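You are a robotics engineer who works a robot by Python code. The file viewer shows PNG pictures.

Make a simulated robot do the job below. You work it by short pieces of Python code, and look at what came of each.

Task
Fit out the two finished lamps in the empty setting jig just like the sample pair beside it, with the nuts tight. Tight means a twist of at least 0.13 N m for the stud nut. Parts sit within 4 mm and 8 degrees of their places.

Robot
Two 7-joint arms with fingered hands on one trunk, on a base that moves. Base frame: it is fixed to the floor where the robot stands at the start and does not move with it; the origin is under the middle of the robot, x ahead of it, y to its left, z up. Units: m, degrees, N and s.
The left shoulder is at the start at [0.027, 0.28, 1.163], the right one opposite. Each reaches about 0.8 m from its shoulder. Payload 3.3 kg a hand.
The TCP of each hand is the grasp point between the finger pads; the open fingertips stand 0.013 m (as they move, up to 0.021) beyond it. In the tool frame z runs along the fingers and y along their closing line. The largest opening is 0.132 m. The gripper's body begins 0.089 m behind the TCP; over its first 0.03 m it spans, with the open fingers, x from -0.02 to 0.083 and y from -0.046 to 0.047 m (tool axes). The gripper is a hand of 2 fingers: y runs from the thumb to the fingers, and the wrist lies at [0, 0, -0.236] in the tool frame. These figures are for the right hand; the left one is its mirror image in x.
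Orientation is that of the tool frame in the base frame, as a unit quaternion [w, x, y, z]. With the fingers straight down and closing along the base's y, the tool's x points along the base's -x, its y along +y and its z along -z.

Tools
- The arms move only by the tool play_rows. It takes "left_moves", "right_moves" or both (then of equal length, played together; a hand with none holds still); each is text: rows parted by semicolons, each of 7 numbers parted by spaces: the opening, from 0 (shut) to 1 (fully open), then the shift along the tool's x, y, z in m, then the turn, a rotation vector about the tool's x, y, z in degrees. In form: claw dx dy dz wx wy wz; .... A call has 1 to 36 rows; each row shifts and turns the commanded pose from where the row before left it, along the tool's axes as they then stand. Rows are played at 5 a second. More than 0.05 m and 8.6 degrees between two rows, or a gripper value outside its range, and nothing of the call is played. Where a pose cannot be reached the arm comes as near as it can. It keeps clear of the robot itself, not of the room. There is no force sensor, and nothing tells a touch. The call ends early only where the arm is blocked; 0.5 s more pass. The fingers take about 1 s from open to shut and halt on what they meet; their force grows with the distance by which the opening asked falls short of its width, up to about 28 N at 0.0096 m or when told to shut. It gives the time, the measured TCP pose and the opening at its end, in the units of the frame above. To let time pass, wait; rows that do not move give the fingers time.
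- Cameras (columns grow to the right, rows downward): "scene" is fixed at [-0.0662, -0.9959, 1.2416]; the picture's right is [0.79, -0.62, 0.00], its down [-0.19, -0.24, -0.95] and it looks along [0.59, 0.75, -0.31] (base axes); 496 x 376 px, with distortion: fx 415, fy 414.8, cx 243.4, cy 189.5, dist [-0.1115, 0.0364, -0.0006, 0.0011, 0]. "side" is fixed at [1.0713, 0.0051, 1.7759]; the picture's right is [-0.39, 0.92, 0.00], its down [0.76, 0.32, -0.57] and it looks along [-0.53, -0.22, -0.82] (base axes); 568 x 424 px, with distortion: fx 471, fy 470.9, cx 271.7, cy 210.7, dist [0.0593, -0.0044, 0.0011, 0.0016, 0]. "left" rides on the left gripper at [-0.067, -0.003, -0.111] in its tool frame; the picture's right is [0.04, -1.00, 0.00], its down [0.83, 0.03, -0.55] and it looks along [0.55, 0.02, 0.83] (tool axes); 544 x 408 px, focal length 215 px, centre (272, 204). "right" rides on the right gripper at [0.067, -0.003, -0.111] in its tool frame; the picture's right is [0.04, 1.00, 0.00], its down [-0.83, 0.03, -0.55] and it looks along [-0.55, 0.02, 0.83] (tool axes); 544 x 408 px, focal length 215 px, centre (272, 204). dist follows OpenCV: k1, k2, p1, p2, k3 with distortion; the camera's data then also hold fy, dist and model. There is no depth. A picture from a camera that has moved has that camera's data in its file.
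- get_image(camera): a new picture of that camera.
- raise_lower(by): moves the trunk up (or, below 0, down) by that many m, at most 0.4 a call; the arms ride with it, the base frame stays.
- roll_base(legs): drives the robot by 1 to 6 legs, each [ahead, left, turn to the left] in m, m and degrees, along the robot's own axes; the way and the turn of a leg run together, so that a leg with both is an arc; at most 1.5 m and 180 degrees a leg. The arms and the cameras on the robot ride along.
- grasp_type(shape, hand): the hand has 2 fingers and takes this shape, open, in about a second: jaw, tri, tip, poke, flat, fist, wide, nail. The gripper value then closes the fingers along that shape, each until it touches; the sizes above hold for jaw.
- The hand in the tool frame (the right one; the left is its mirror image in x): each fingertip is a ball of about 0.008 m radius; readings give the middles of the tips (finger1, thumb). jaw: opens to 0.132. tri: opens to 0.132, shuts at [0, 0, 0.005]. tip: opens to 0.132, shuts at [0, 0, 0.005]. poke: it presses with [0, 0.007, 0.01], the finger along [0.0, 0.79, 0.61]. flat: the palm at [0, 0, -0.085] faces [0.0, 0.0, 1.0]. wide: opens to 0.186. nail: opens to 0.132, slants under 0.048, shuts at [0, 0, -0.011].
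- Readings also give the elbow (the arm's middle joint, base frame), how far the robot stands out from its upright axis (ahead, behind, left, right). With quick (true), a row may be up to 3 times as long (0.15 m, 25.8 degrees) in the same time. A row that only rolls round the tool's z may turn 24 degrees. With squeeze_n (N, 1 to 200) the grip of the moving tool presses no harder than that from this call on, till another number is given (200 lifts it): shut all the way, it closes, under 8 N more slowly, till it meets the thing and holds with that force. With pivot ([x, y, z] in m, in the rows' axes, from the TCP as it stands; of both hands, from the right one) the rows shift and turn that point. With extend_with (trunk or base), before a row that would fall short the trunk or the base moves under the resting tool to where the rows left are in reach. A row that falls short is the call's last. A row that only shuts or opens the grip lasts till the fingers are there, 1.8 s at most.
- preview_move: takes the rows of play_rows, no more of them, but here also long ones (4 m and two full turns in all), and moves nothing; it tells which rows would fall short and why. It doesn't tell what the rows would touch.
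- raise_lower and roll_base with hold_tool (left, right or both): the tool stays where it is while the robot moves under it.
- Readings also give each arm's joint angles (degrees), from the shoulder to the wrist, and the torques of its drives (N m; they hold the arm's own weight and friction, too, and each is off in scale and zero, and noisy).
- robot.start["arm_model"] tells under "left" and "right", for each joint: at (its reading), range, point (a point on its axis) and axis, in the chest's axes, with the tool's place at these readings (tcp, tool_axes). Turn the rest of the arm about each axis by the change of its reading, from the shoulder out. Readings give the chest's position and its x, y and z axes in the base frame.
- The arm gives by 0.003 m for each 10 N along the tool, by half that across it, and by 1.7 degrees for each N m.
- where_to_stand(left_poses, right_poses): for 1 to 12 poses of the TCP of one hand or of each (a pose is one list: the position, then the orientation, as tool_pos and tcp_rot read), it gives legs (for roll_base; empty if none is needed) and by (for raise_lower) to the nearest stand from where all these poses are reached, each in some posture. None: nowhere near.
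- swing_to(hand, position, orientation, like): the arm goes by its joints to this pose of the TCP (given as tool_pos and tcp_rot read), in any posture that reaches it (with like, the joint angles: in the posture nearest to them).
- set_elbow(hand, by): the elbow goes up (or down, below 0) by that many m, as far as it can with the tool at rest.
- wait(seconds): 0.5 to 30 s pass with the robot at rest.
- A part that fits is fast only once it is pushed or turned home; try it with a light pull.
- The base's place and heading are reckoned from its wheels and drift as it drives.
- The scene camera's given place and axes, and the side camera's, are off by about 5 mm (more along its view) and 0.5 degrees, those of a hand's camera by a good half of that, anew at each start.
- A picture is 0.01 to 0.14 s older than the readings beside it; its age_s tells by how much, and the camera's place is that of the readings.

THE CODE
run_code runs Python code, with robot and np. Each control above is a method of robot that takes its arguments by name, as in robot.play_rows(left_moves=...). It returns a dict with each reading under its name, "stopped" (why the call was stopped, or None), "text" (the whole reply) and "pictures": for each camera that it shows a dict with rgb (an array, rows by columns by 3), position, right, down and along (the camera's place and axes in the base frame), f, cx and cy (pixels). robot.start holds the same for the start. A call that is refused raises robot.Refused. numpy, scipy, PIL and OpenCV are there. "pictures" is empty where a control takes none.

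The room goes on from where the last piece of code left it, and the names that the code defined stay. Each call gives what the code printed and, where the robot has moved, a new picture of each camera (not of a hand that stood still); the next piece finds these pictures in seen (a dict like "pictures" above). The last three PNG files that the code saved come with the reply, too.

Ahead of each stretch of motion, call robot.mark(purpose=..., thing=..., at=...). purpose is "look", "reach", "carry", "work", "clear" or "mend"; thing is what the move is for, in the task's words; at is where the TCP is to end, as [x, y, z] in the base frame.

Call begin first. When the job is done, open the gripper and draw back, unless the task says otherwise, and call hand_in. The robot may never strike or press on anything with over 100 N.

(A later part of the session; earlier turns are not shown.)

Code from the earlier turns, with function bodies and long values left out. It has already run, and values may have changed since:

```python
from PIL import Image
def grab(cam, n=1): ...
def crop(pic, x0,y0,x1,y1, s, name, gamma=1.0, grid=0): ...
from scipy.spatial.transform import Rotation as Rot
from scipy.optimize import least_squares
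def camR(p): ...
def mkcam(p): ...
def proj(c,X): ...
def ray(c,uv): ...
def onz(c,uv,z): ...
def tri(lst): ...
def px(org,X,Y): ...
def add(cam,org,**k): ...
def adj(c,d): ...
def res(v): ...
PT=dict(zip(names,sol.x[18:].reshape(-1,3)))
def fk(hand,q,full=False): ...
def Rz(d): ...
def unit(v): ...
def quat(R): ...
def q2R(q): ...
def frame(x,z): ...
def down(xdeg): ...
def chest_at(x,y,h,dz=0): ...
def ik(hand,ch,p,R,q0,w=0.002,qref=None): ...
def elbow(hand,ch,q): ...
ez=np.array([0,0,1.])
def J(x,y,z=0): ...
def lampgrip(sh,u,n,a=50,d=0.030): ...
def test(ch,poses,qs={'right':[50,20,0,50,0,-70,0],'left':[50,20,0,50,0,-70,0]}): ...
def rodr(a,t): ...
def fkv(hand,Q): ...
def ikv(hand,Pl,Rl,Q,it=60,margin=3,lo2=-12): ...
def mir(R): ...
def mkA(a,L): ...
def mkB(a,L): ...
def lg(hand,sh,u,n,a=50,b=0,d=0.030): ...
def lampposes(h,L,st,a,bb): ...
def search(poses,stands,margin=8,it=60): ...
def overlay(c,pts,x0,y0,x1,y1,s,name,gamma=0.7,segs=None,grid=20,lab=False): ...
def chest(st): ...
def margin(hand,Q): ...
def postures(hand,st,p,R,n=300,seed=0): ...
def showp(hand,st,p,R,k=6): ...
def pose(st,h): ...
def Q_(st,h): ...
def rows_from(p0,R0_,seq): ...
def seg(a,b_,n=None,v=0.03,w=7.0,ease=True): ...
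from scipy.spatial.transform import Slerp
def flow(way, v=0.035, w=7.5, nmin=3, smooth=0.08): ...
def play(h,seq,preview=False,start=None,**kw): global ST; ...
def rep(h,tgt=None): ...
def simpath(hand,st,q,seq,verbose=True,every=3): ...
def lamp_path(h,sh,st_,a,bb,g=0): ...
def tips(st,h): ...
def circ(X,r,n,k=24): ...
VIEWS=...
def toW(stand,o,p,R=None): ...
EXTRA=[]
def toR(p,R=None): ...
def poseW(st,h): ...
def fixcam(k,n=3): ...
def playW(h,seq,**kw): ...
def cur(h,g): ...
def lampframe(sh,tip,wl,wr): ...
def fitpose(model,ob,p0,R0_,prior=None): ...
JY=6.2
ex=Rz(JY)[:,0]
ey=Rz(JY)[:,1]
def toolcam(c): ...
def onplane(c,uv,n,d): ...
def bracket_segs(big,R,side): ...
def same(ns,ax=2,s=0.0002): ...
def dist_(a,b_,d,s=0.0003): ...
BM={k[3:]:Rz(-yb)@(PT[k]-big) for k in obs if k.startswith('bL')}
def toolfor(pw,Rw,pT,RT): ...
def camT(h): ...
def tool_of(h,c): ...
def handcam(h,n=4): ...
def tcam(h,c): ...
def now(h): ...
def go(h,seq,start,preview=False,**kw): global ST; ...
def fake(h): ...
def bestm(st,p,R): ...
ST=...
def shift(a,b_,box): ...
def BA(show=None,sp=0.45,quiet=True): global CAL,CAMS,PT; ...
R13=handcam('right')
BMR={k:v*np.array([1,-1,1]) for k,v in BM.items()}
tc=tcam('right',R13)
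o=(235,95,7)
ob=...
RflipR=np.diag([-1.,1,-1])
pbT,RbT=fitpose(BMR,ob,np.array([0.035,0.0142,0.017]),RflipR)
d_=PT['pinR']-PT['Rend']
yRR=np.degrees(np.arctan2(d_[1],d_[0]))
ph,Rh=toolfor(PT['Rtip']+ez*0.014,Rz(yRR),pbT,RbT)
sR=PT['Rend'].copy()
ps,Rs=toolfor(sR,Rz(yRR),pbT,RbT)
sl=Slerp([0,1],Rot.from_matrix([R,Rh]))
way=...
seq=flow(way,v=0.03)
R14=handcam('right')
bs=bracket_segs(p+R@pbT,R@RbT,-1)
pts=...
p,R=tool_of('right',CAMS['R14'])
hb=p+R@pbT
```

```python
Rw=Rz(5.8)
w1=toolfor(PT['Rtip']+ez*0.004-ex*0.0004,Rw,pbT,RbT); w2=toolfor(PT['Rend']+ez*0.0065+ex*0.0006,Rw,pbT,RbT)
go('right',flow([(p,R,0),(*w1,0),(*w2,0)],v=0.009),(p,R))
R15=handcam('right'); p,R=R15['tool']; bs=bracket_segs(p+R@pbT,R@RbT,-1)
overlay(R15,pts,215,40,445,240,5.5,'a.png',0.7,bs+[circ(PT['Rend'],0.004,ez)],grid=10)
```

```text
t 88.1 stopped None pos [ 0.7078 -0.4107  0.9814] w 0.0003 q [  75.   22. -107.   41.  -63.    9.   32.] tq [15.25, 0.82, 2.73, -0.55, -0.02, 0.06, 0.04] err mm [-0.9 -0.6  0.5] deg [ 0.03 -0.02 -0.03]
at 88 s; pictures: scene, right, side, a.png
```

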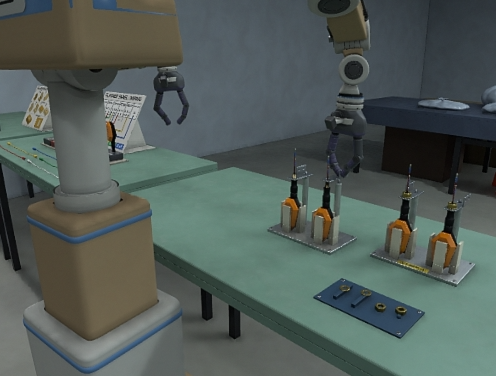

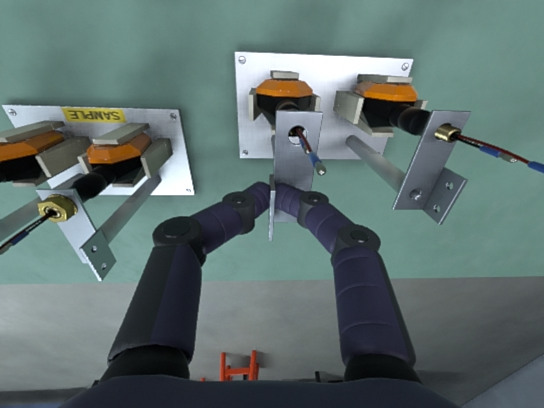

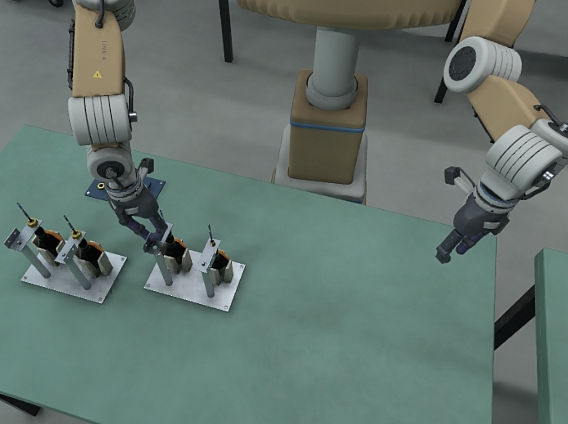

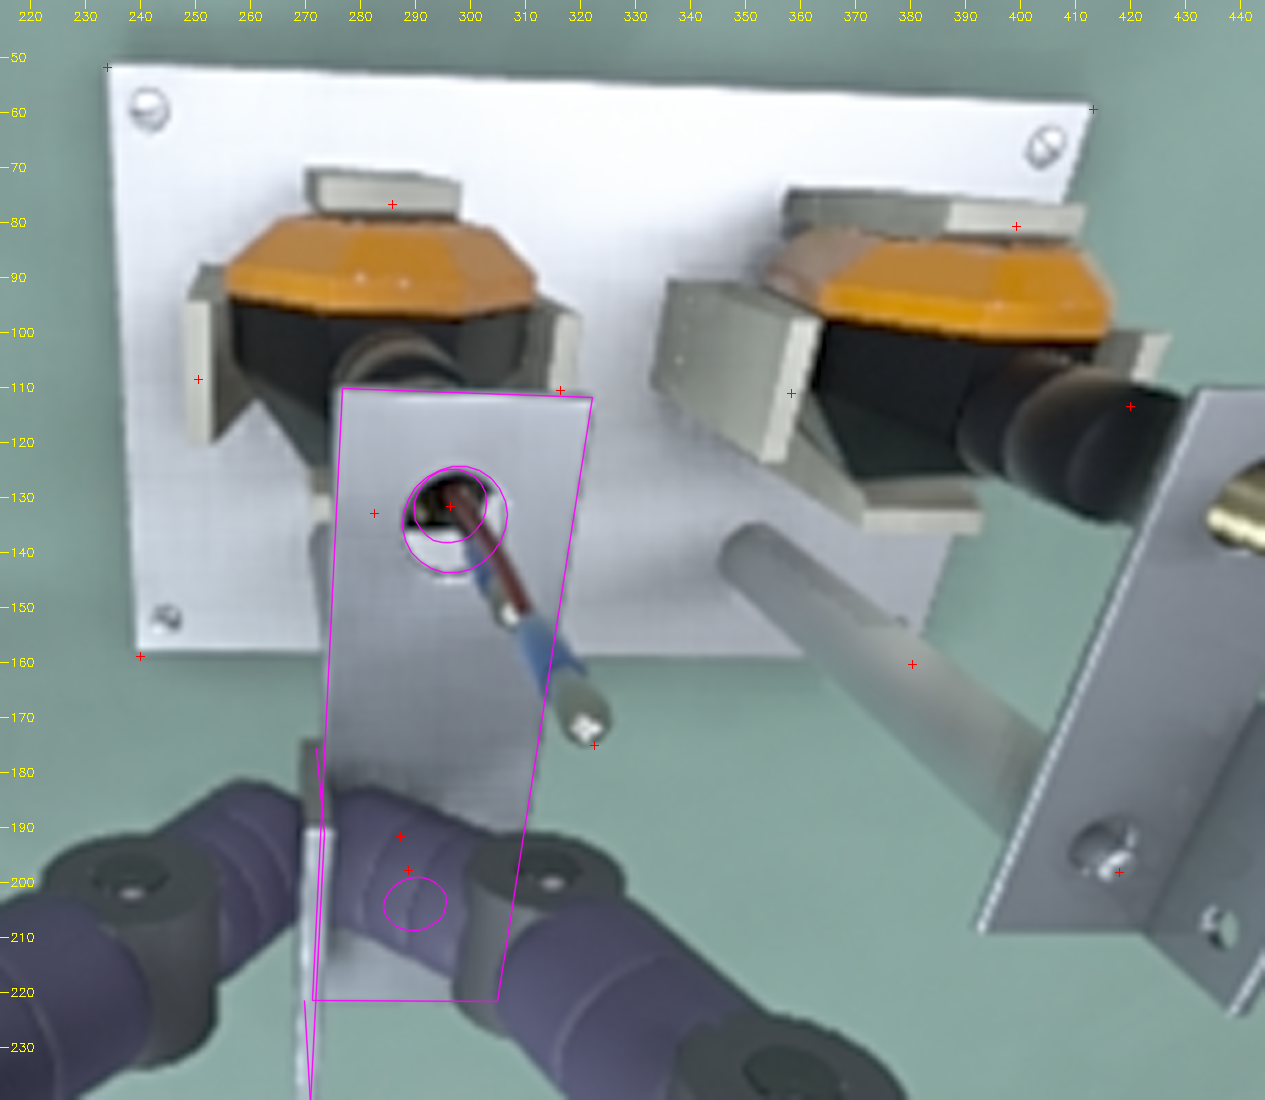

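```python
VIEWS['R15']=dict(c=R15['raw'],kind='right',stand=2)
add('R15',(215,40,5.5),j_nm=(107,63),j_np=(1093,104),j_fm=(137,650),Rf=(390,195),Rr=(199,372),Lf=(1015,221),Lr=(790,388),pinL=(1113,865),Rend=(447,492),Rtip=(586,728))
BA(['Rtip','Rend','pinR','postR','L2end','L2tip'])
p,R=tool_of('right',CAMS['R15']); hb=p+R@pbT
print('hole-end',(hb-PT['Rend'])*1000,'small-pin',(hb+R@RbT@BMR['small']-PT['pinR'])*1000,np.degrees(Rot.from_matrix(R@RbT).as_rotvec()))
```

```text
cost 104.9 n 968 right [ 2.  -3.3  0.5] [ 0.1  -0.03 -0.13] st2 [-1.8  0.9] 0.15
R14 rms 0.21 [-0.06  0.46  0.14 -0.09  0.04 -0.03] []
R15 rms 0.4 [ 0.33  0.55 -0.09 -0.09  0.01 -0.06] [('Rend', [0.0, -1.6])]
Rtip [ 0.6689 -0.3989  1.0237]
Rend [ 0.67   -0.3984  0.9584]
pinR [ 0.7206 -0.3932  0.9544]
postR [ 0.7206 -0.3933  0.945 ]
L2end [ 0.6617 -0.2981  0.9575]
L2tip [ 0.6618 -0.2973  1.023 ]
hole-end [1.962  0.1774 7.3698] small-pin [-0.752  -0.1057 11.4352] [ 0.015  -0.1068  5.8529]
at 88 s; pictures: none, as the robot has not moved
```

```python
m_=0.001
seq=[(p-ex*1.2*m_-ez*1*m_,R,0),(p-ex*2.0*m_-ez*2.5*m_,R,0),(p-ex*2.0*m_-ez*4.5*m_,R,0),(p-ex*2.0*m_-ez*6.5*m_,R,0),(p-ex*0.8*m_-ez*7*m_,R,0),(p+ex*0.2*m_-ez*7.5*m_,R,0),(p+ex*0.2*m_-ez*10*m_,R,0),(p+ex*0.2*m_-ez*14*m_,R,0),(p+ex*0.2*m_-ez*17.3*m_,R,0)]
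go('right',seq,(p,R))
R16=handcam('right'); S16=fixcam('S'); D16=fixcam('D'); p,R=R16['tool']; bs=bracket_segs(p+R@pbT,R@RbT,-1)
overlay(R16,pts,215,40,445,240,5.5,'a.png',0.7,bs+[circ(PT['Rend'],0.004,ez)],grid=10)
Image.fromarray(np.hstack([overlay(S16,[],305,145,365,225,10,None,0.6,None,grid=10),overlay(D16,[],130,195,190,275,10,None,0.6,None,grid=10)])).save('b.png')
```

```text
t 90.5 stopped None pos [ 0.7085 -0.4089  0.9638] w 0.0003 q [  73.   18. -110.   34.  -61.   13.   30.] tq [14.47, 0.35, 2.22, -0.87, 0.18, 0.09, 0.03] err mm [-0.3  1.2 -0.8] deg [ 0.05  0.13 -0.09]
at 91 s; pictures: scene, right, side, a.png, b.png
```

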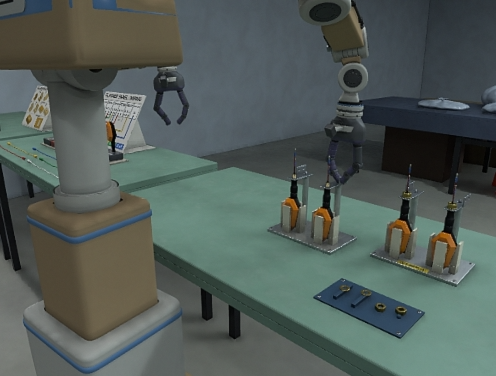

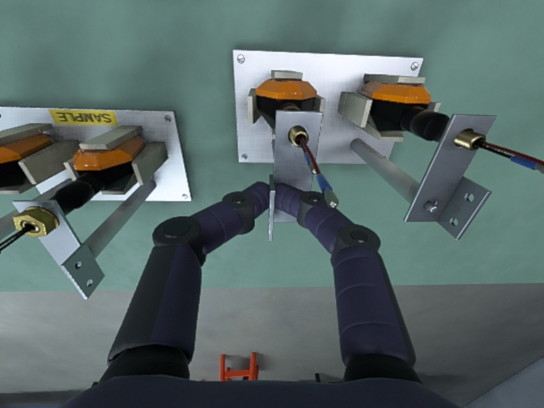

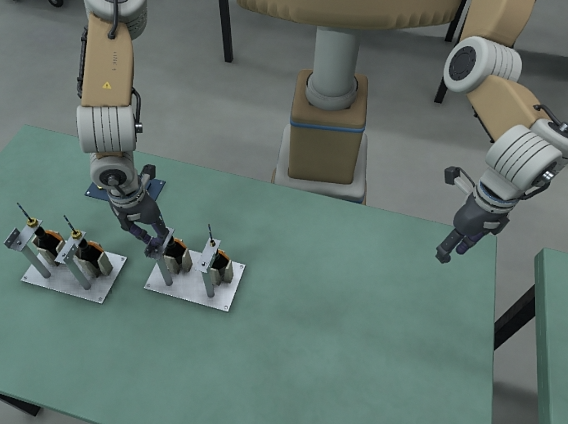

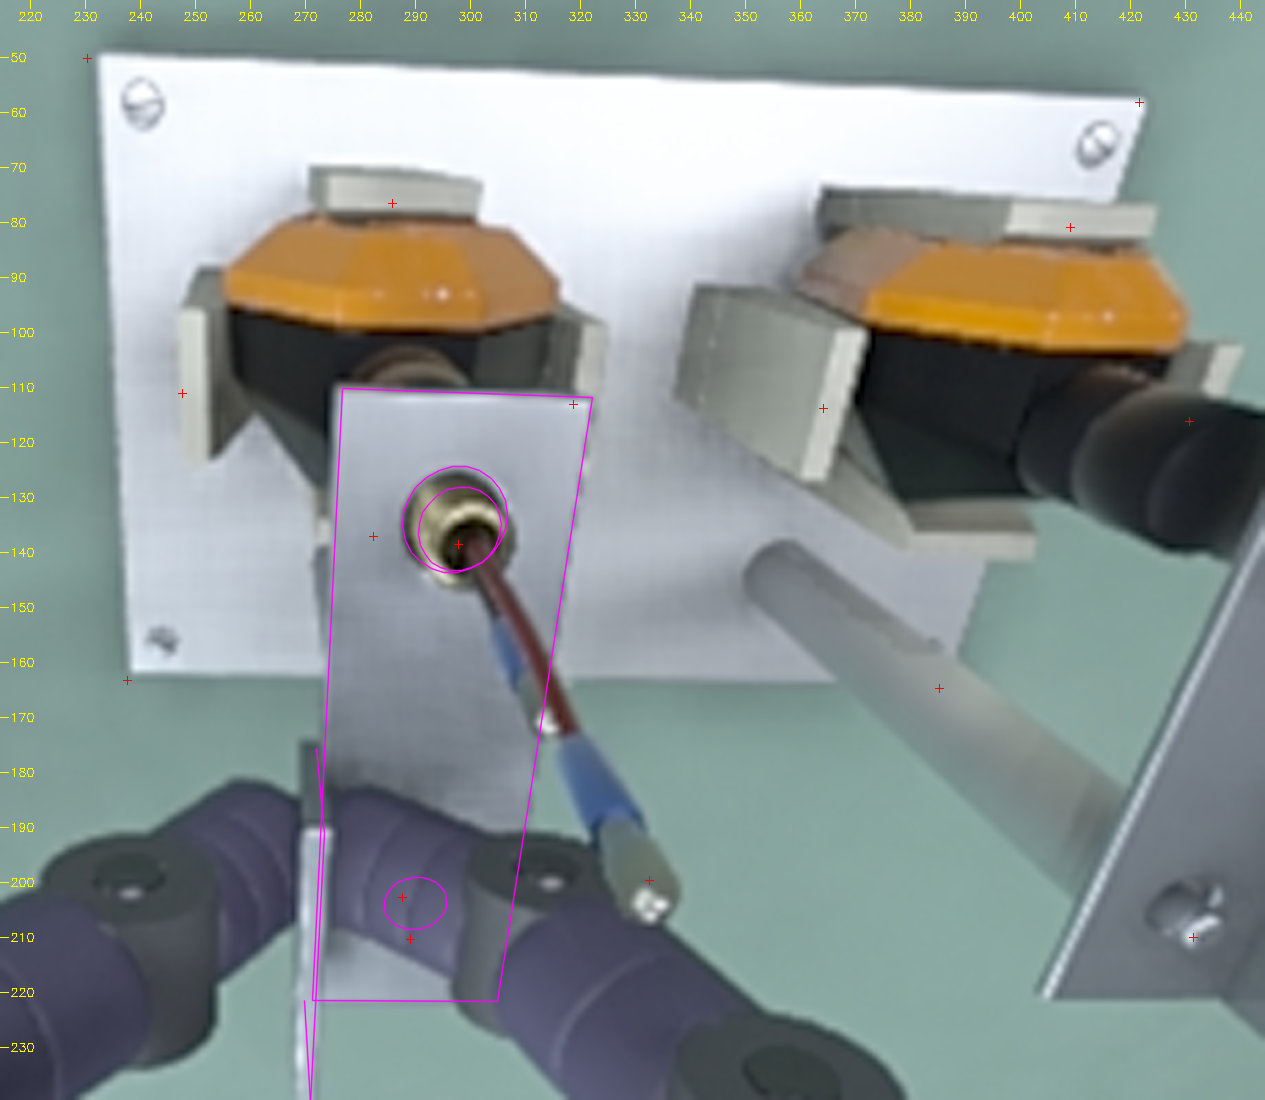

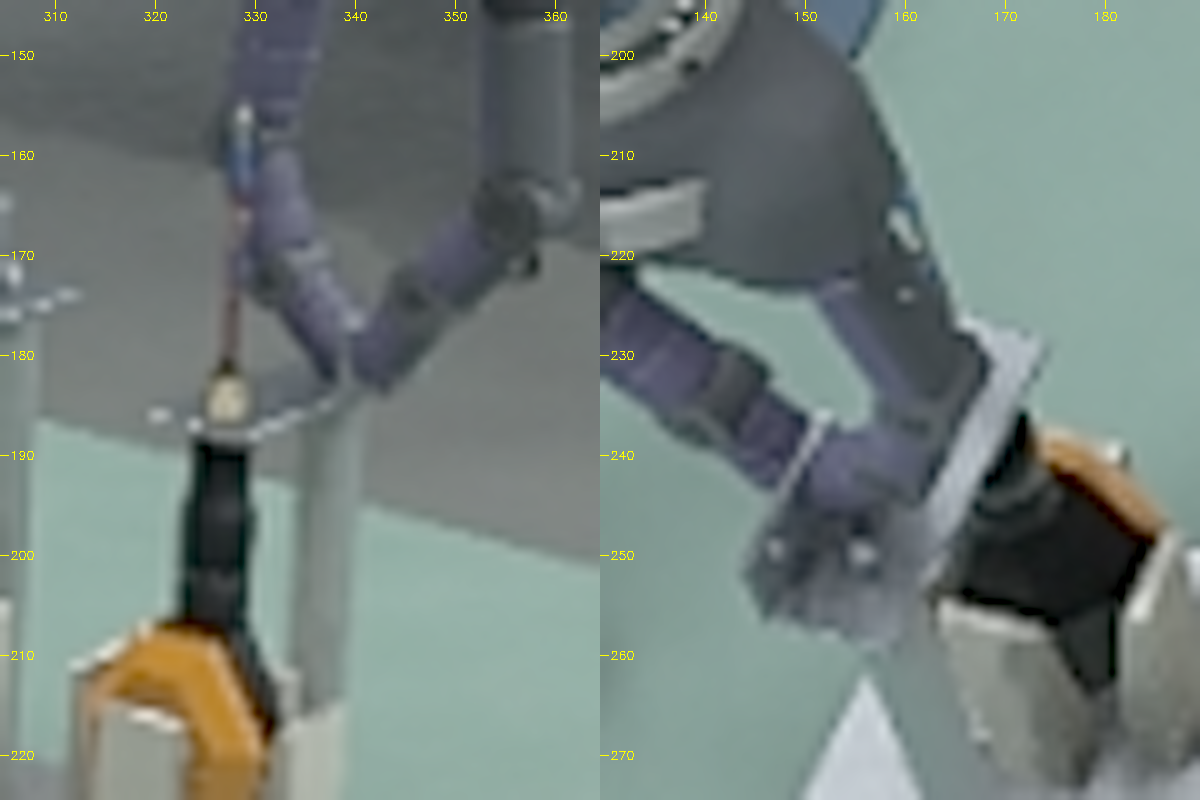

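```python
Rd=down(JY+180)
robot.mark(purpose='clear',thing='right bracket',at=[float(v) for v in toR(p+ez*0.04)])
go('right',[(p,R,0.11)]+flow([(p,R,0.11),(p+ez*0.04,Rd,0.11)],v=0.02),(p,R))
R17=handcam('right'); p,R=R17['tool']
pw=PT['W1']+ez*0.004
robot.mark(purpose='reach',thing='washer',at=[float(v) for v in toR(pw)])
way=[(p,R,0.11),(np.array([0.69,-0.49,1.005]),Rd,0.14),(np.array([0.60,-0.555,0.95]),Rd,0.2),(pw+ez*0.04,Rd,0.25)]
seq=flow(way,v=0.035)
pv=robot.preview_move(right_moves=rows_from(p,R,seq))['text']; print(pv)
if 'every row is in reach' in pv: go('right',seq,(p,R))
R18=handcam('right'); print(ST['right_fingertips'])
overlay(R17,pts,215,40,445,240,5.5,'a.png',0.7,None,grid=10)
overlay(R18,{k:PT[k] for k in ('t_np','t_fp','t_nm','t_fm','W1','W2','N1','N2')},60,50,350,240,4.4,'b.png',0.7,grid=10)
```

```text
t 92.6 stopped None pos [ 0.7086 -0.4104  1.0052] w 0.0159 q [  78.   24. -105.   48.  -67.    5.   35.] tq [14.88, 0.76, 3.27, -0.66, -0.06, 0.04, 0.03] err mm [ 0.2 -1.5  1.4] deg [ 0.32 -0.09  0.19]
every row is in reach
right fingertips at the last pose, as now bent (base frame): [[0.525, -0.566, 0.852], [0.528, -0.597, 0.852]]
t 95.9 stopped None pos [ 0.5257 -0.5794  0.8569] w 0.0329 q [  53.   55. -112.   80.  -35.  -12.   32.] tq [8.41, 5.08, 2.64, 0.44, -0.02, 0.05, 0.02] err mm [-1.1  0.   0.5] deg [-0.08  0.39  0.09]
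[[-0.0002, 0.0242, 0.0056], [0.0002, -0.0248, 0.0053]]
at 96 s; pictures: scene, right, side, a.png, b.png
```

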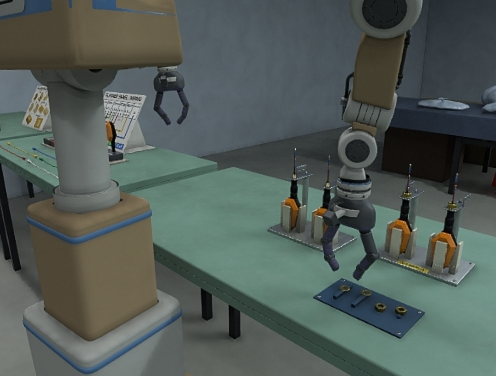

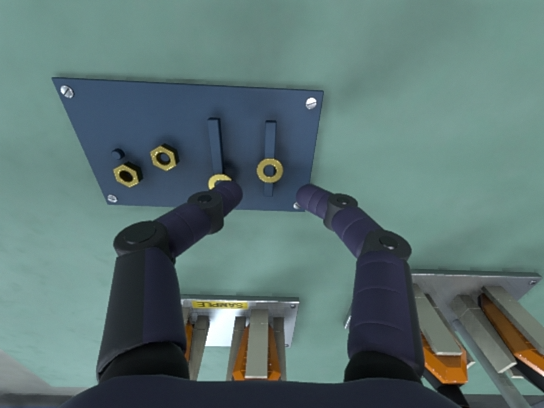

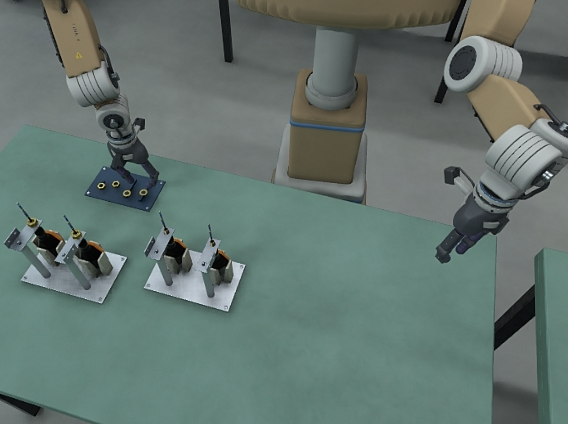

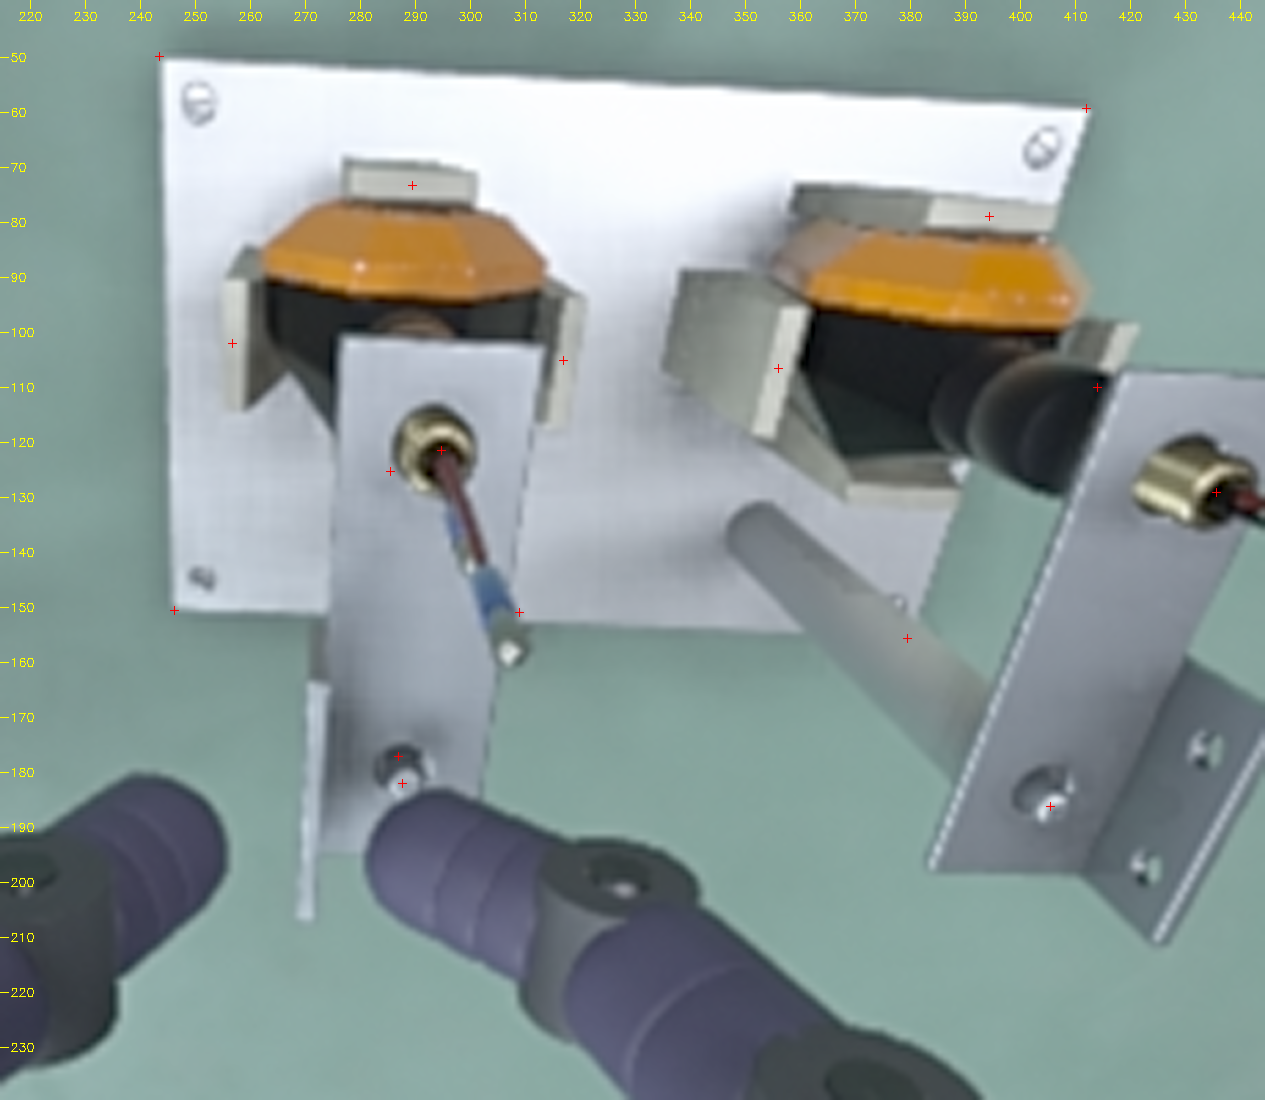

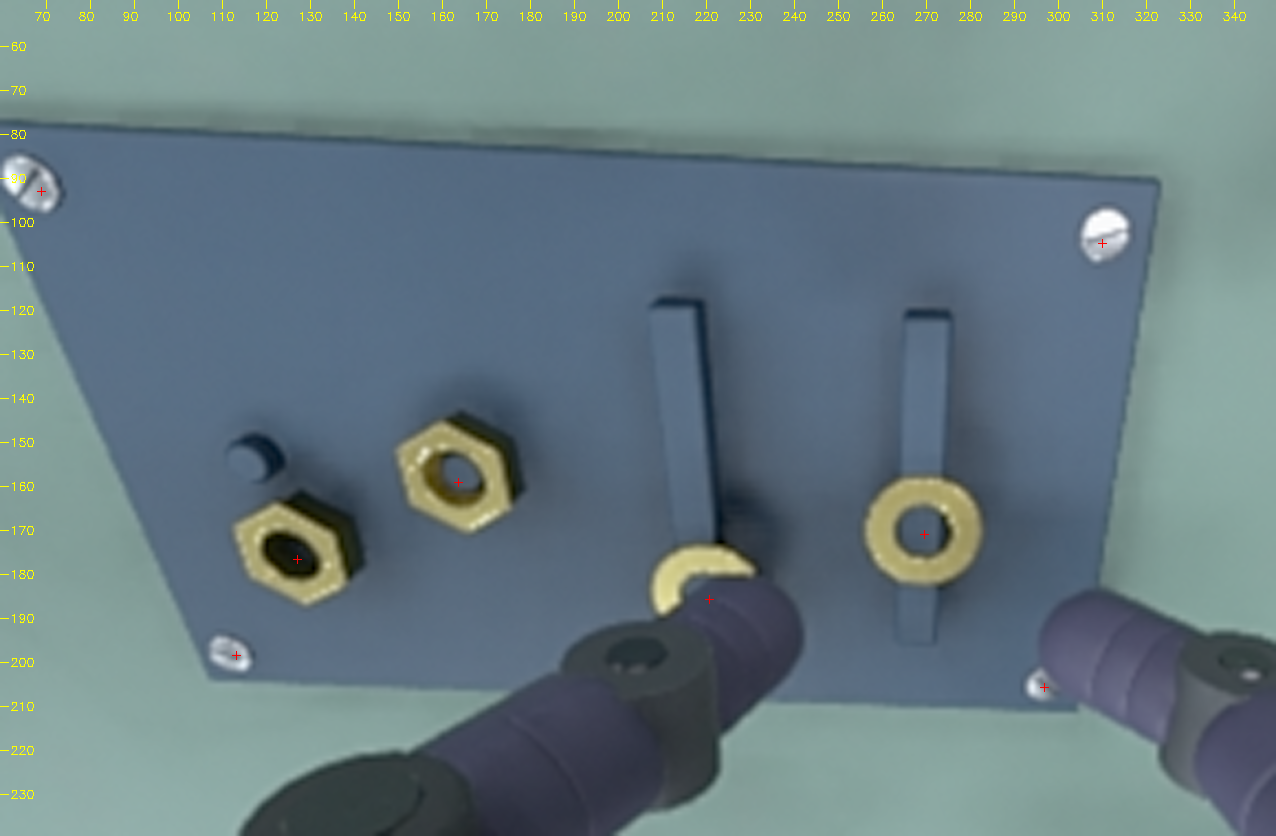

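```python
VIEWS['R17']=dict(c=R17['raw'],kind='right',stand=2); VIEWS['R18']=dict(c=R18['raw'],kind='right',stand=2)
add('R17',(215,40,5.5),j_nm=(161,58),j_np=(1090,109),j_fm=(174,610),Rf=(413,185),Rr=(236,344),Rl=(561,361),Lf=(993,214),Lr=(780,370),pinL=(1050,807),pinR=(404,783),L2end=(1217,492),R2end=(438,461),R2tip=(509,655))
S18=fixcam('S'); D18=fixcam('D')
o=(60,50,4.4)
add('R18',o,t_nm=(33,184),t_np=(1105,234),t_fm=(230,653),t_fp=(1043,686),W1=(923,531),N1=(455,477),N2=(291,553))
BA(['W1','W2','N1','N2','t_np','t_fm','bR_big'])
c=CAMS['R18']; z=PT['W1'][2]
print('washer OD',np.linalg.norm(onz(c,px(o,863,531),z)-onz(c,px(o,983,531),z)),'ID',np.linalg.norm(onz(c,px(o,895,531),z)-onz(c,px(o,951,531),z)))
for nm,cs in [('N1',[(441,419),(396,453),(412,510),(470,534),(512,502),(501,443)]),('N2',[(277,500),(233,527),(247,580),(306,606),(349,580),(336,525)])]:
    C=np.array([onz(c,px(o,*q),PT[nm][2]) for q in cs]); d=C-C.mean(0); an=np.degrees(np.arctan2(d[:,1],d[:,0])); print(nm,C.mean(0),np.linalg.norm(d,axis=1).round(4),(an%60).round(0))
    if nm=='N1':
        for qt,qb in [(0,(463,411)),(4,(527,487))]:
            r=ray(c,px(o,*qb)); t=((C[qt]-c['pos'])[:2]@r[:2])/(r[:2]@r[:2]); print('bottom z',(c['pos']+t*r)[2])
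print('nut ID',np.linalg.norm(onz(c,px(o,261,545),PT['N2'][2])-onz(c,px(o,321,560),PT['N2'][2])))
Image.fromarray(np.hstack([overlay(S18,[],280,140,350,200,9,None,0.6,None,grid=10),overlay(D18,[],150,200,220,260,9,None,0.6,None,grid=10)])).save('b.png')
overlay(R18,[],105,135,195,195,13,'a.png',0.6,grid=10)
```

```text
cost 104.7 n 1016 right [ 2.  -3.3  0.5] [ 0.1  -0.03 -0.12] st2 [-1.8  0.7] 0.17
R8 rms 0.43 [-0.37  0.42 -0.02 -0.06 -0.03  0.02] [('pinL', [0.7, 1.1])]
R17 rms 0.21 [-0.01 -0.    0.01  0.03 -0.06 -0.  ] []
R18 rms 0.11 [ 0.08  0.27  0.66 -0.04  0.04 -0.02] []
W1 [ 0.5268 -0.5794  0.8125]
W2 [ 0.5456 -0.6164  0.8125]
N1 [ 0.5299 -0.6601  0.8112]
N2 [ 0.5492 -0.6909  0.8112]
t_np [ 0.4767 -0.5583  0.8039]
t_fm [ 0.5782 -0.7125  0.804 ]
bR_big [ 0.525 -0.456  0.802]
washer OD 0.021056090165579334 ID 0.009826175270454934
N1 [ 0.53   -0.66    0.8112] [0.0102 0.0099 0.011  0.0105 0.0097 0.0112] [ 6. 12. 11.  7. 12. 12.]
bottom z 0.8042446835846628
bottom z 0.8041282027876198
N2 [ 0.5493 -0.6909  0.8112] [0.0104 0.0099 0.0114 0.0107 0.01   0.0114] [2. 7. 6. 2. 7. 8.]
nut ID 0.010136625627969973
at 96 s; pictures: b.png, a.png
```

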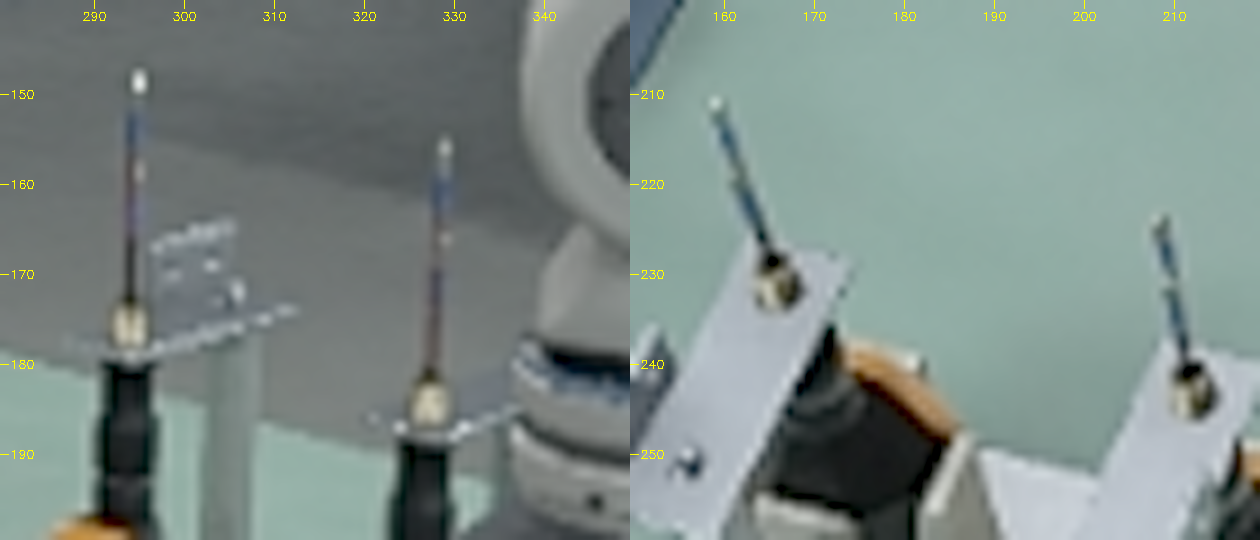

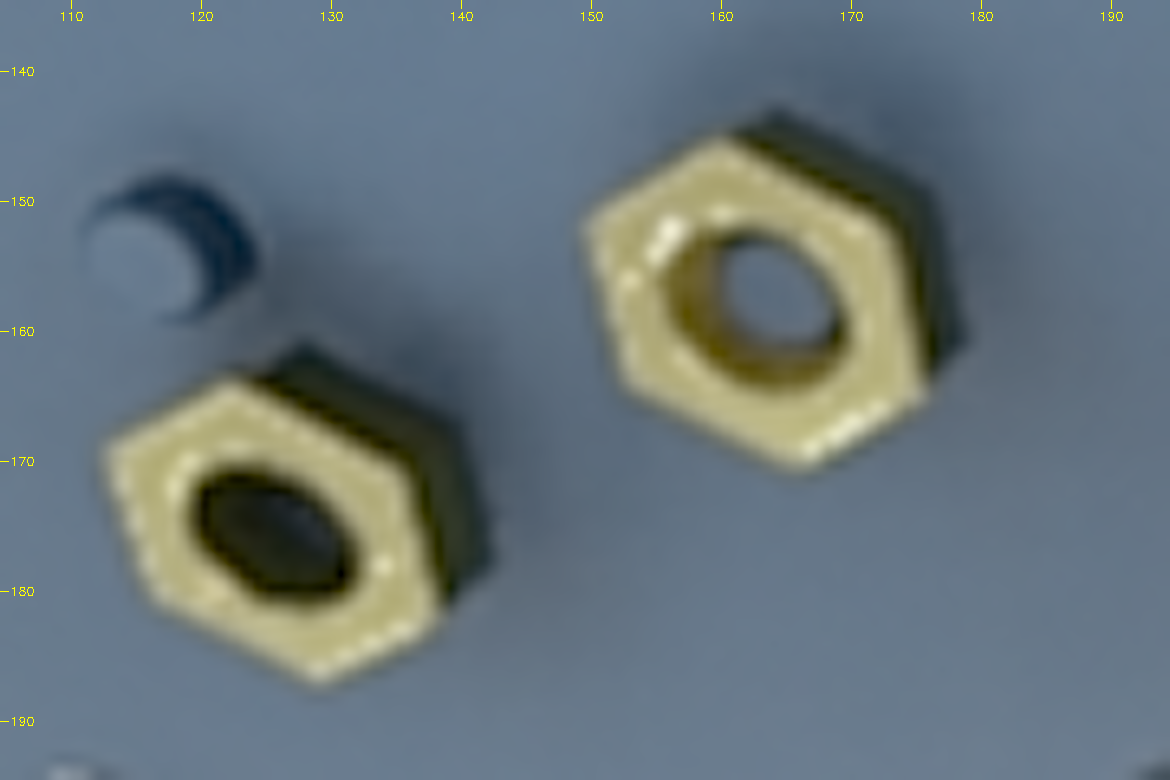

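```python
add('S',(280,140,9),R2tip=(445,139),R2end=(431,381)); add('D',(150,200,9),R2tip=(86,98),R2end=(145,270))
EXTRA.append(same(['R2end','L2end','Lend','Rend'],s=0.0004))
BA(['R2tip','R2end','L2tip','L2end','W1'])
st=tool_of('right',CAMS['R18']); pw=PT['W1']+ez*0.0043; print(st[0],pw)
go('right',flow([(*st,0.25),(pw+ez*0.015,Rd,0.24),(pw,Rd,0.235)],v=0.012),st)
R19=handcam('right'); print(ST['right_fingertips'])
tc=tcam('right',R19); tp=[np.array(t) for t in ST['right_fingertips']]
overlay(tc,tp+[np.array([0,0,0.0043])],200,140,340,240,9,'a.png',0.6,[circ(t,0.008,t-tc['pos']) for t in tp]+[circ(np.array([0,0,0.0043]),0.0105,ez)],grid=10)
```

```text
cost 106.4 n 1032 right [ 2.  -3.3  0.4] [ 0.1  -0.04 -0.12] st2 [-2.   0.7] 0.17
R8 rms 0.43 [-0.4   0.47 -0.01 -0.06 -0.03  0.02] [('pinL', [0.7, 1.1])]
R17 rms 0.19 [ 0.1  -0.09 -0.01  0.02 -0.08 -0.  ] []
R18 rms 0.11 [ 0.09  0.28  0.74 -0.03  0.04 -0.03] []
R2tip [ 0.6723 -0.3989  1.024 ]
R2end [ 0.6728 -0.3985  0.9579]
L2tip [ 0.6615 -0.2976  1.0231]
L2end [ 0.6614 -0.2984  0.9577]
W1 [ 0.5266 -0.5795  0.8126]
[ 0.5264 -0.5792  0.8565] [ 0.5266 -0.5795  0.8169]
t 97.4 stopped None pos [ 0.5263 -0.5792  0.8178] w 0.0319 q [  47.   49. -112.   69.  -29.   -9.   29.] tq [6.85, 6.01, 1.8, -0.16, 0.05, -0.1, 0.0] err mm [-0.3  0.2  0.9] deg [ 0.11 -0.26  0.02]
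[[-0.0002, 0.0242, 0.0056], [-0.0002, -0.0238, 0.0048]]
at 97 s; pictures: scene, right, side, a.png
```

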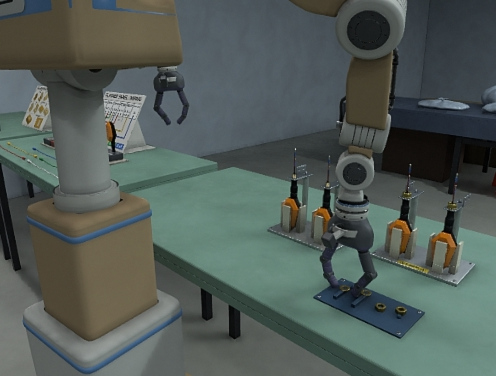

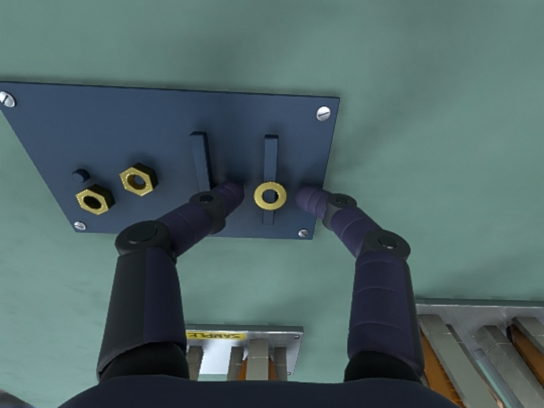

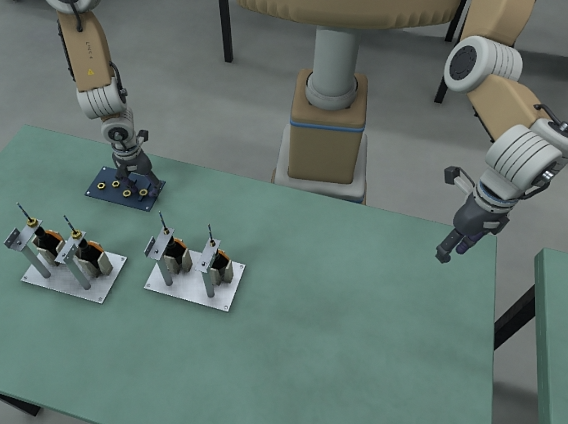

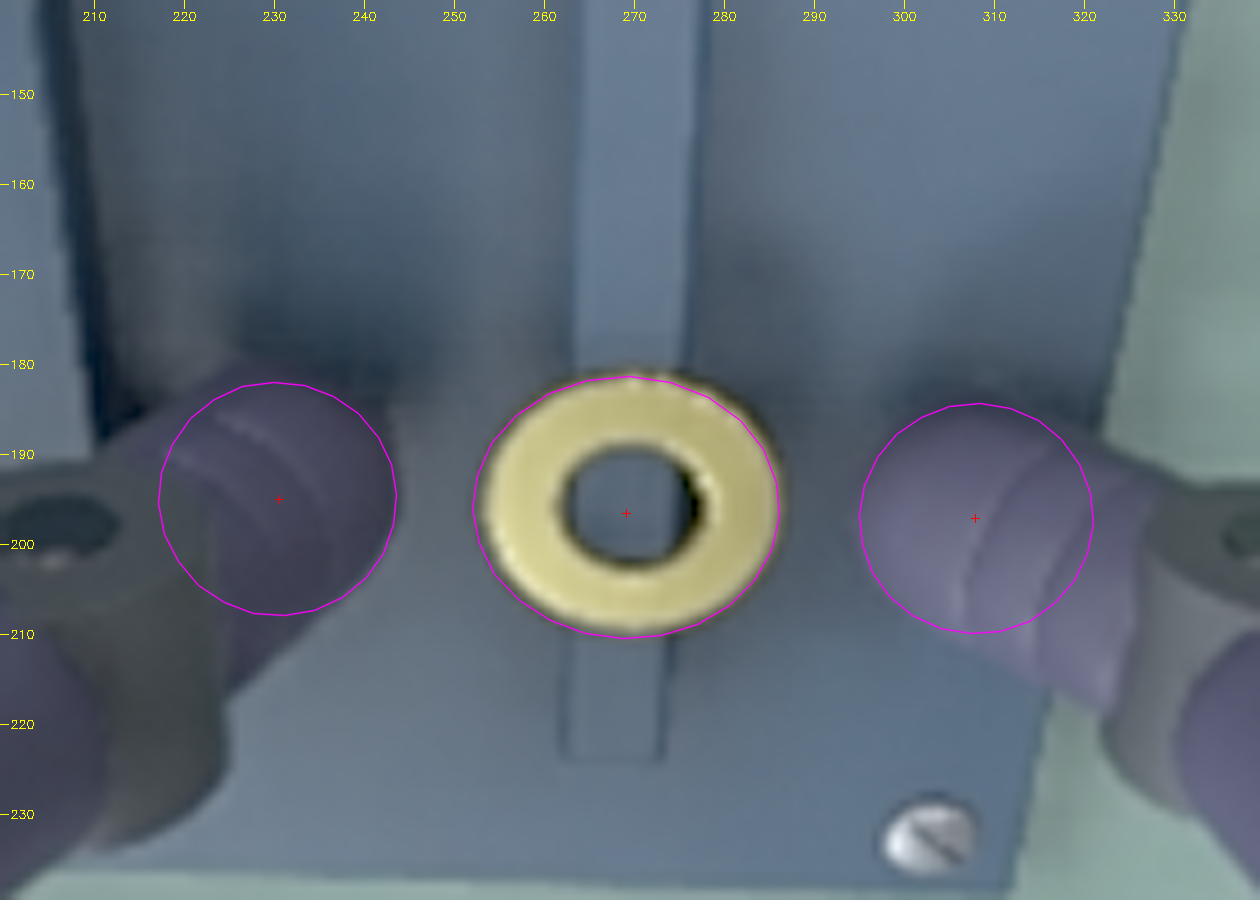

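```python
VIEWS['R19']=dict(c=R19['raw'],kind='right',stand=2); add('R19',(200,140,9),W1=(632,504),t_fp=(930,840))
p,R=R19['tool']
go('right',[(p,R,0)],(p,R),squeeze_n=6); print(ST['right_fingertips'])
R20=handcam('right')
robot.mark(purpose='carry',thing='washer',at=[float(v) for v in toR(PT['L2end']+ez*0.001)])
go('right',[(p+ez*t,R,0) for t in (0.003,0.009,0.017,0.025,0.03)],(p,R)); print(ST['right_fingertips'])
R21=handcam('right')
Image.fromarray(np.vstack([crop(R20,200,165,340,230,9,None,0.6,10),crop(R21,200,165,340,230,9,None,0.6,10)])).save('a.png')
```

```text
t 98.1 stopped None pos [ 0.5264 -0.5802  0.8179] w 0.0192 q [  47.   49. -112.   69.  -29.   -9.   29.] tq [7.4, 4.57, 1.61, 0.9, 0.19, 0.25, 0.08] err mm [ 0.2 -1.   0.1] deg [-0.3   0.02 -0.  ]
[[0.0004, 0.0188, 0.0048], [-0.0003, -0.0175, 0.0047]]
t 99.5 stopped None pos [ 0.5271 -0.5799  0.8471] w 0.0185 q [  50.   54. -111.   78.  -33.  -12.   30.] tq [8.42, 5.41, 2.53, 0.79, -0.01, 0.0, 0.07] err mm [ 0.8 -0.7 -0.7] deg [-0.18 -0.08  0.06]
[[-0.0001, 0.0164, 0.0042], [0.0004, -0.0144, 0.0039]]
at 99 s; pictures: scene, right, side, a.png
```

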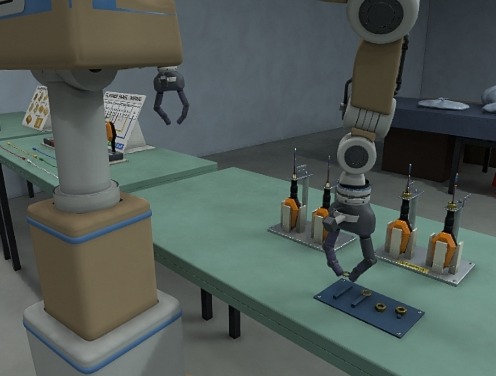

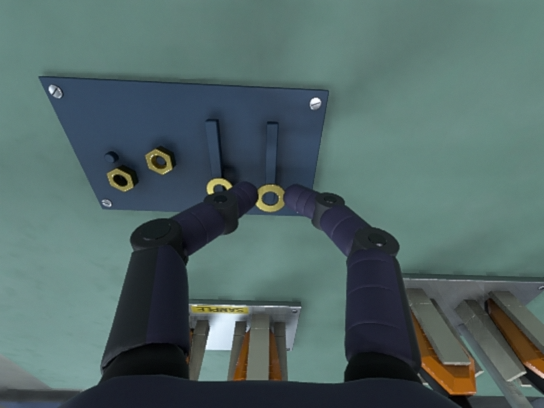

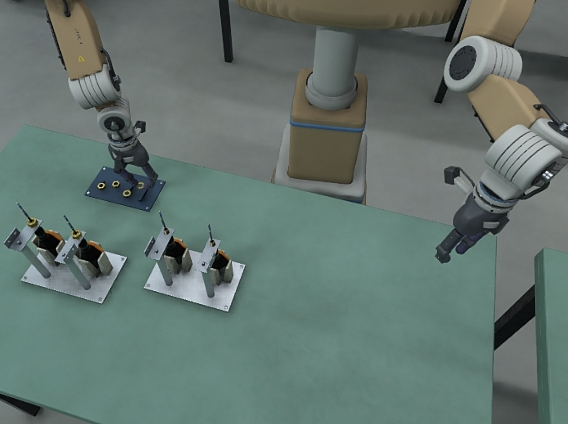

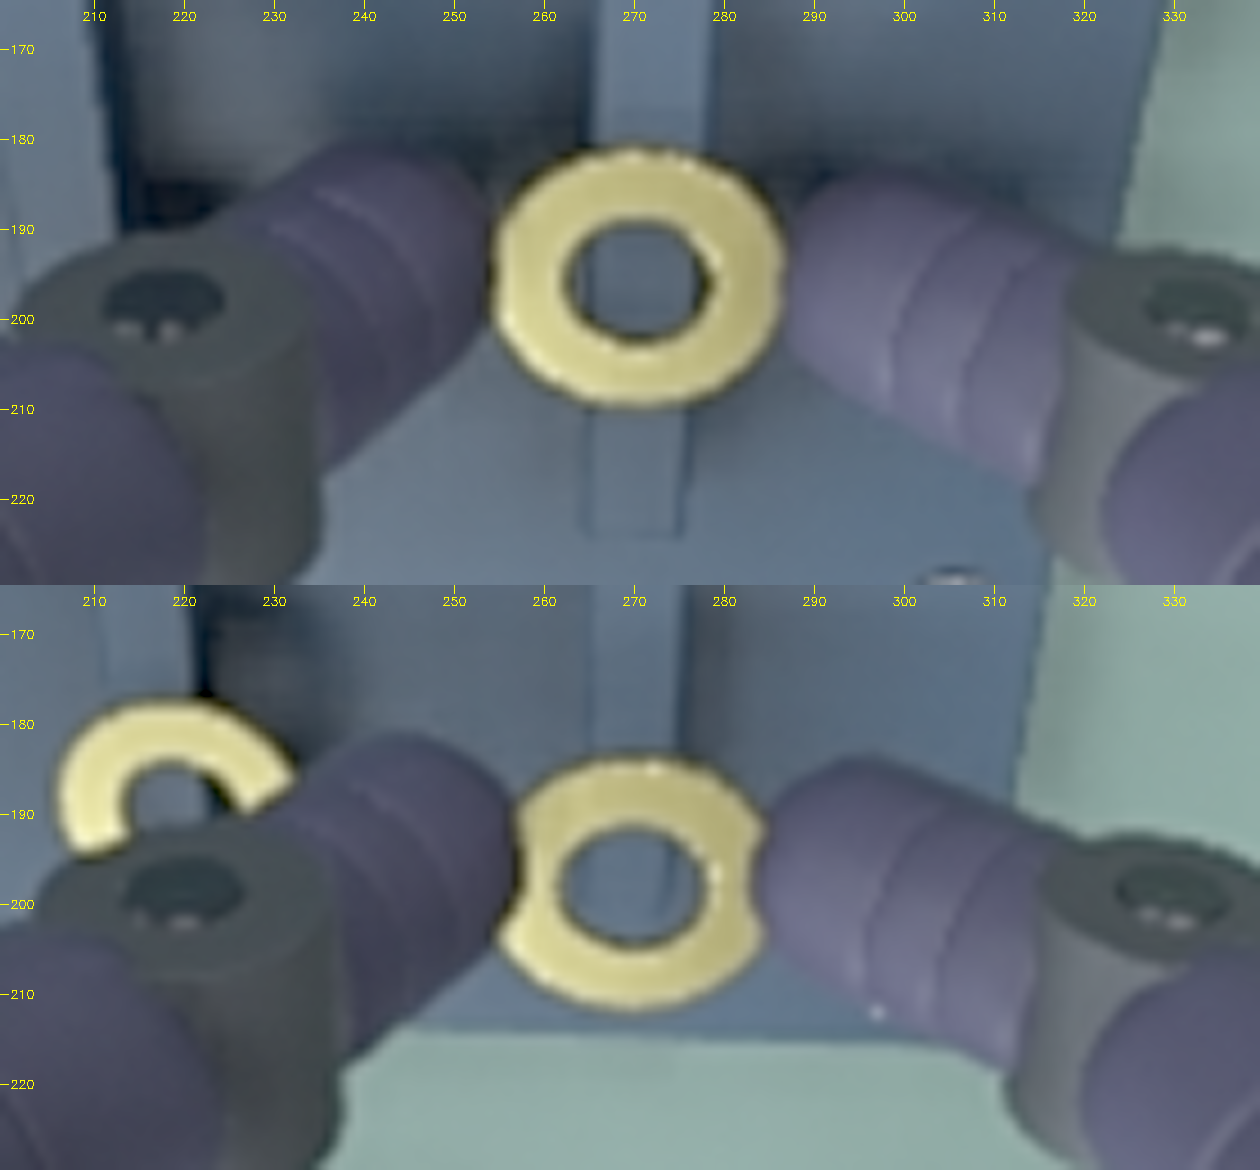

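```python
from scipy.ndimage import map_coordinates
def ring_edges(rgb,c0,rmid=(9,13),skip=28):
    a=np.asarray(rgb,np.float32); Y=(a[...,0]+a[...,1])/2-a[...,2]
    inn=[];out=[]
    for an in np.arange(0,360,7.5):
        d=np.array([np.cos(np.radians(an)),np.sin(np.radians(an))*0.87]); rr=np.arange(2,23,0.1); P=np.array(c0)+rr[:,None]*d
        v=map_coordinates(Y,[P[:,1]-0.5,P[:,0]-0.5],order=3); m=(rr>rmid[0])&(rr<rmid[1]); hi=np.median(v[m]); k=np.where(m)[0][len(np.where(m)[0])//2]
        if hi<20: continue
        lo=np.median(v[(rr>4)&(rr<5.5)]); th=(hi+max(lo,-5))/2; i=k
        while i>0 and v[i]>th: i-=1
        if i>0: inn.append(P[i]+0.05*d)
        if min(abs(an-180),an,360-an)>skip:
            lo=np.median(v[rr>20]); th=(hi+max(lo,-5))/2; i=k
            while i<len(rr)-1 and v[i]>th: i+=1
            if i<len(rr)-1: out.append(P[i]-0.05*d)
    return np.array(inn),np.array(out)
def fit_ring(tc,inn,out,ri,ro,z0=0.0045,sz=0.0015,freer=False):
    di=np.array([ray(tc,u) for u in inn]); do=np.array([ray(tc,u) for u in out]) if len(out) else np.zeros((0,3))
    def f(x):
        n=Rot.from_rotvec([x[3],x[4],0]).as_matrix()[:,2]; r=[]
        for d,rad in ((di,x[5]),(do,x[6])):
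            X=tc['pos']+d*(((x[:3]-tc['pos'])@n)/(d@n))[:,None]; r.append((np.linalg.norm(X-x[:3],axis=1)-rad)/0.0003)
        s=0.002 if freer else 0.00008
        return np.r_[np.concatenate(r),(x[2]-z0)/sz,x[3]/0.08,x[4]/0.15,(x[5]-ri)/s,(x[6]-ro)/s]
    s=least_squares(f,[0,0,z0,0,0,ri,ro],x_scale=[.001]*3+[.05]*2+[.001]*2,loss='soft_l1'); print('ring',(s.x[:3]*1000).round(2),np.degrees(s.x[3:5]).round(1),(s.x[5:]*1000).round(2),'rms',np.sqrt((s.fun**2).mean()).round(2)); return s.x
BA()
p,R=tool_of('right',CAMS['R19']); w0=R.T@(PT['W1']-p); print(w0)
tc=tcam('right',R19); x=fit_ring(tc,*ring_edges(R19['rgb'],(270.2,196)),0.0049,0.0105,w0[2],0.00002,True); WRI,WRO=x[5:]
x=fit_ring(tc,*ring_edges(R20['rgb'],(271,195.8)),WRI,WRO)
x=fit_ring(tc,*ring_edges(R21['rgb'],(270.3,198),skip=35),WRI,WRO); wT=x[:3]
p,R=R21['tool']; ph=PT['L2tip']+ez*0.009-Rd@wT
way=[(p,R,0),(np.array([0.55,-0.50,0.94]),Rd,0),(np.array([0.59,-0.36,1.025]),Rd,0),(ph-ex*0.04+ez*0.003-ey*0.008,Rd,0),(ph,Rd,0)]
seq=flow(way,v=0.035); dn=seg(way[-1],(ph-ez*0.075,Rd,0),4)
q=simpath('right',ST,Q_(ST,'right'),[(*toR(a,B),g) for a,B,g in seq+dn]); go('right',seq+dn,(p,R),preview=True)
```

```text
cost 106.7 n 1042 right [ 2.  -3.3  0.4] [ 0.11 -0.05 -0.1 ] st2 [-2.   0.5] 0.17
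R8 rms 0.43 [-0.38  0.47 -0.03 -0.06 -0.03  0.02] [('pinL', [0.7, 1.1])]
R18 rms 0.11 [ 0.18  0.24  0.67 -0.03  0.05 -0.03] []
R19 rms 0.05 [-0.46  0.21  0.07 -0.01 -0.04  0.  ] []
[0.0001 0.0004 0.0053]
ring [-0.11  0.35  5.26] [ 0.4 -1.4] [ 5.05 10.02] rms 0.32
ring [0.41 0.75 4.47] [ 0.3 -0.9] [ 5.04 10.02] rms 0.31
ring [-1.38  0.55  4.62] [1.9 0.4] [5.17 9.97] rms 0.3
   0 [ 0.53  -0.575  0.857] [  47.   55. -103.   79.  -38.  -14.   28.] 0.0
   3 [ 0.546 -0.519  0.924] [ 55.  56. -96.  93. -55. -20.  40.] 0.0
   6 [ 0.566 -0.444  0.982] [  76.   45. -111.   99.  -61.  -14.   61.] 0.0
   9 [ 0.592 -0.361  1.025] [  88.   28. -118.   94.  -61.   -4.   74.] 0.0
   12 [ 0.65  -0.302  1.038] [  89.   14. -118.   69.  -62.    9.   66.] 0.0
   15 [ 0.662 -0.3    0.999] [  82.   10. -118.   55.  -61.    9.   59.] 0.0
   17 [ 0.662 -0.3    0.962] [  74.    6. -114.   43.  -61.    7.   51.] 0.0
worst 0.0 min margin 21.1
every row is in reach
right fingertips at the last pose, as now bent (base frame): [[0.661, -0.285, 0.956], [0.664, -0.316, 0.956]]
at 99 s; pictures: scene, side
```

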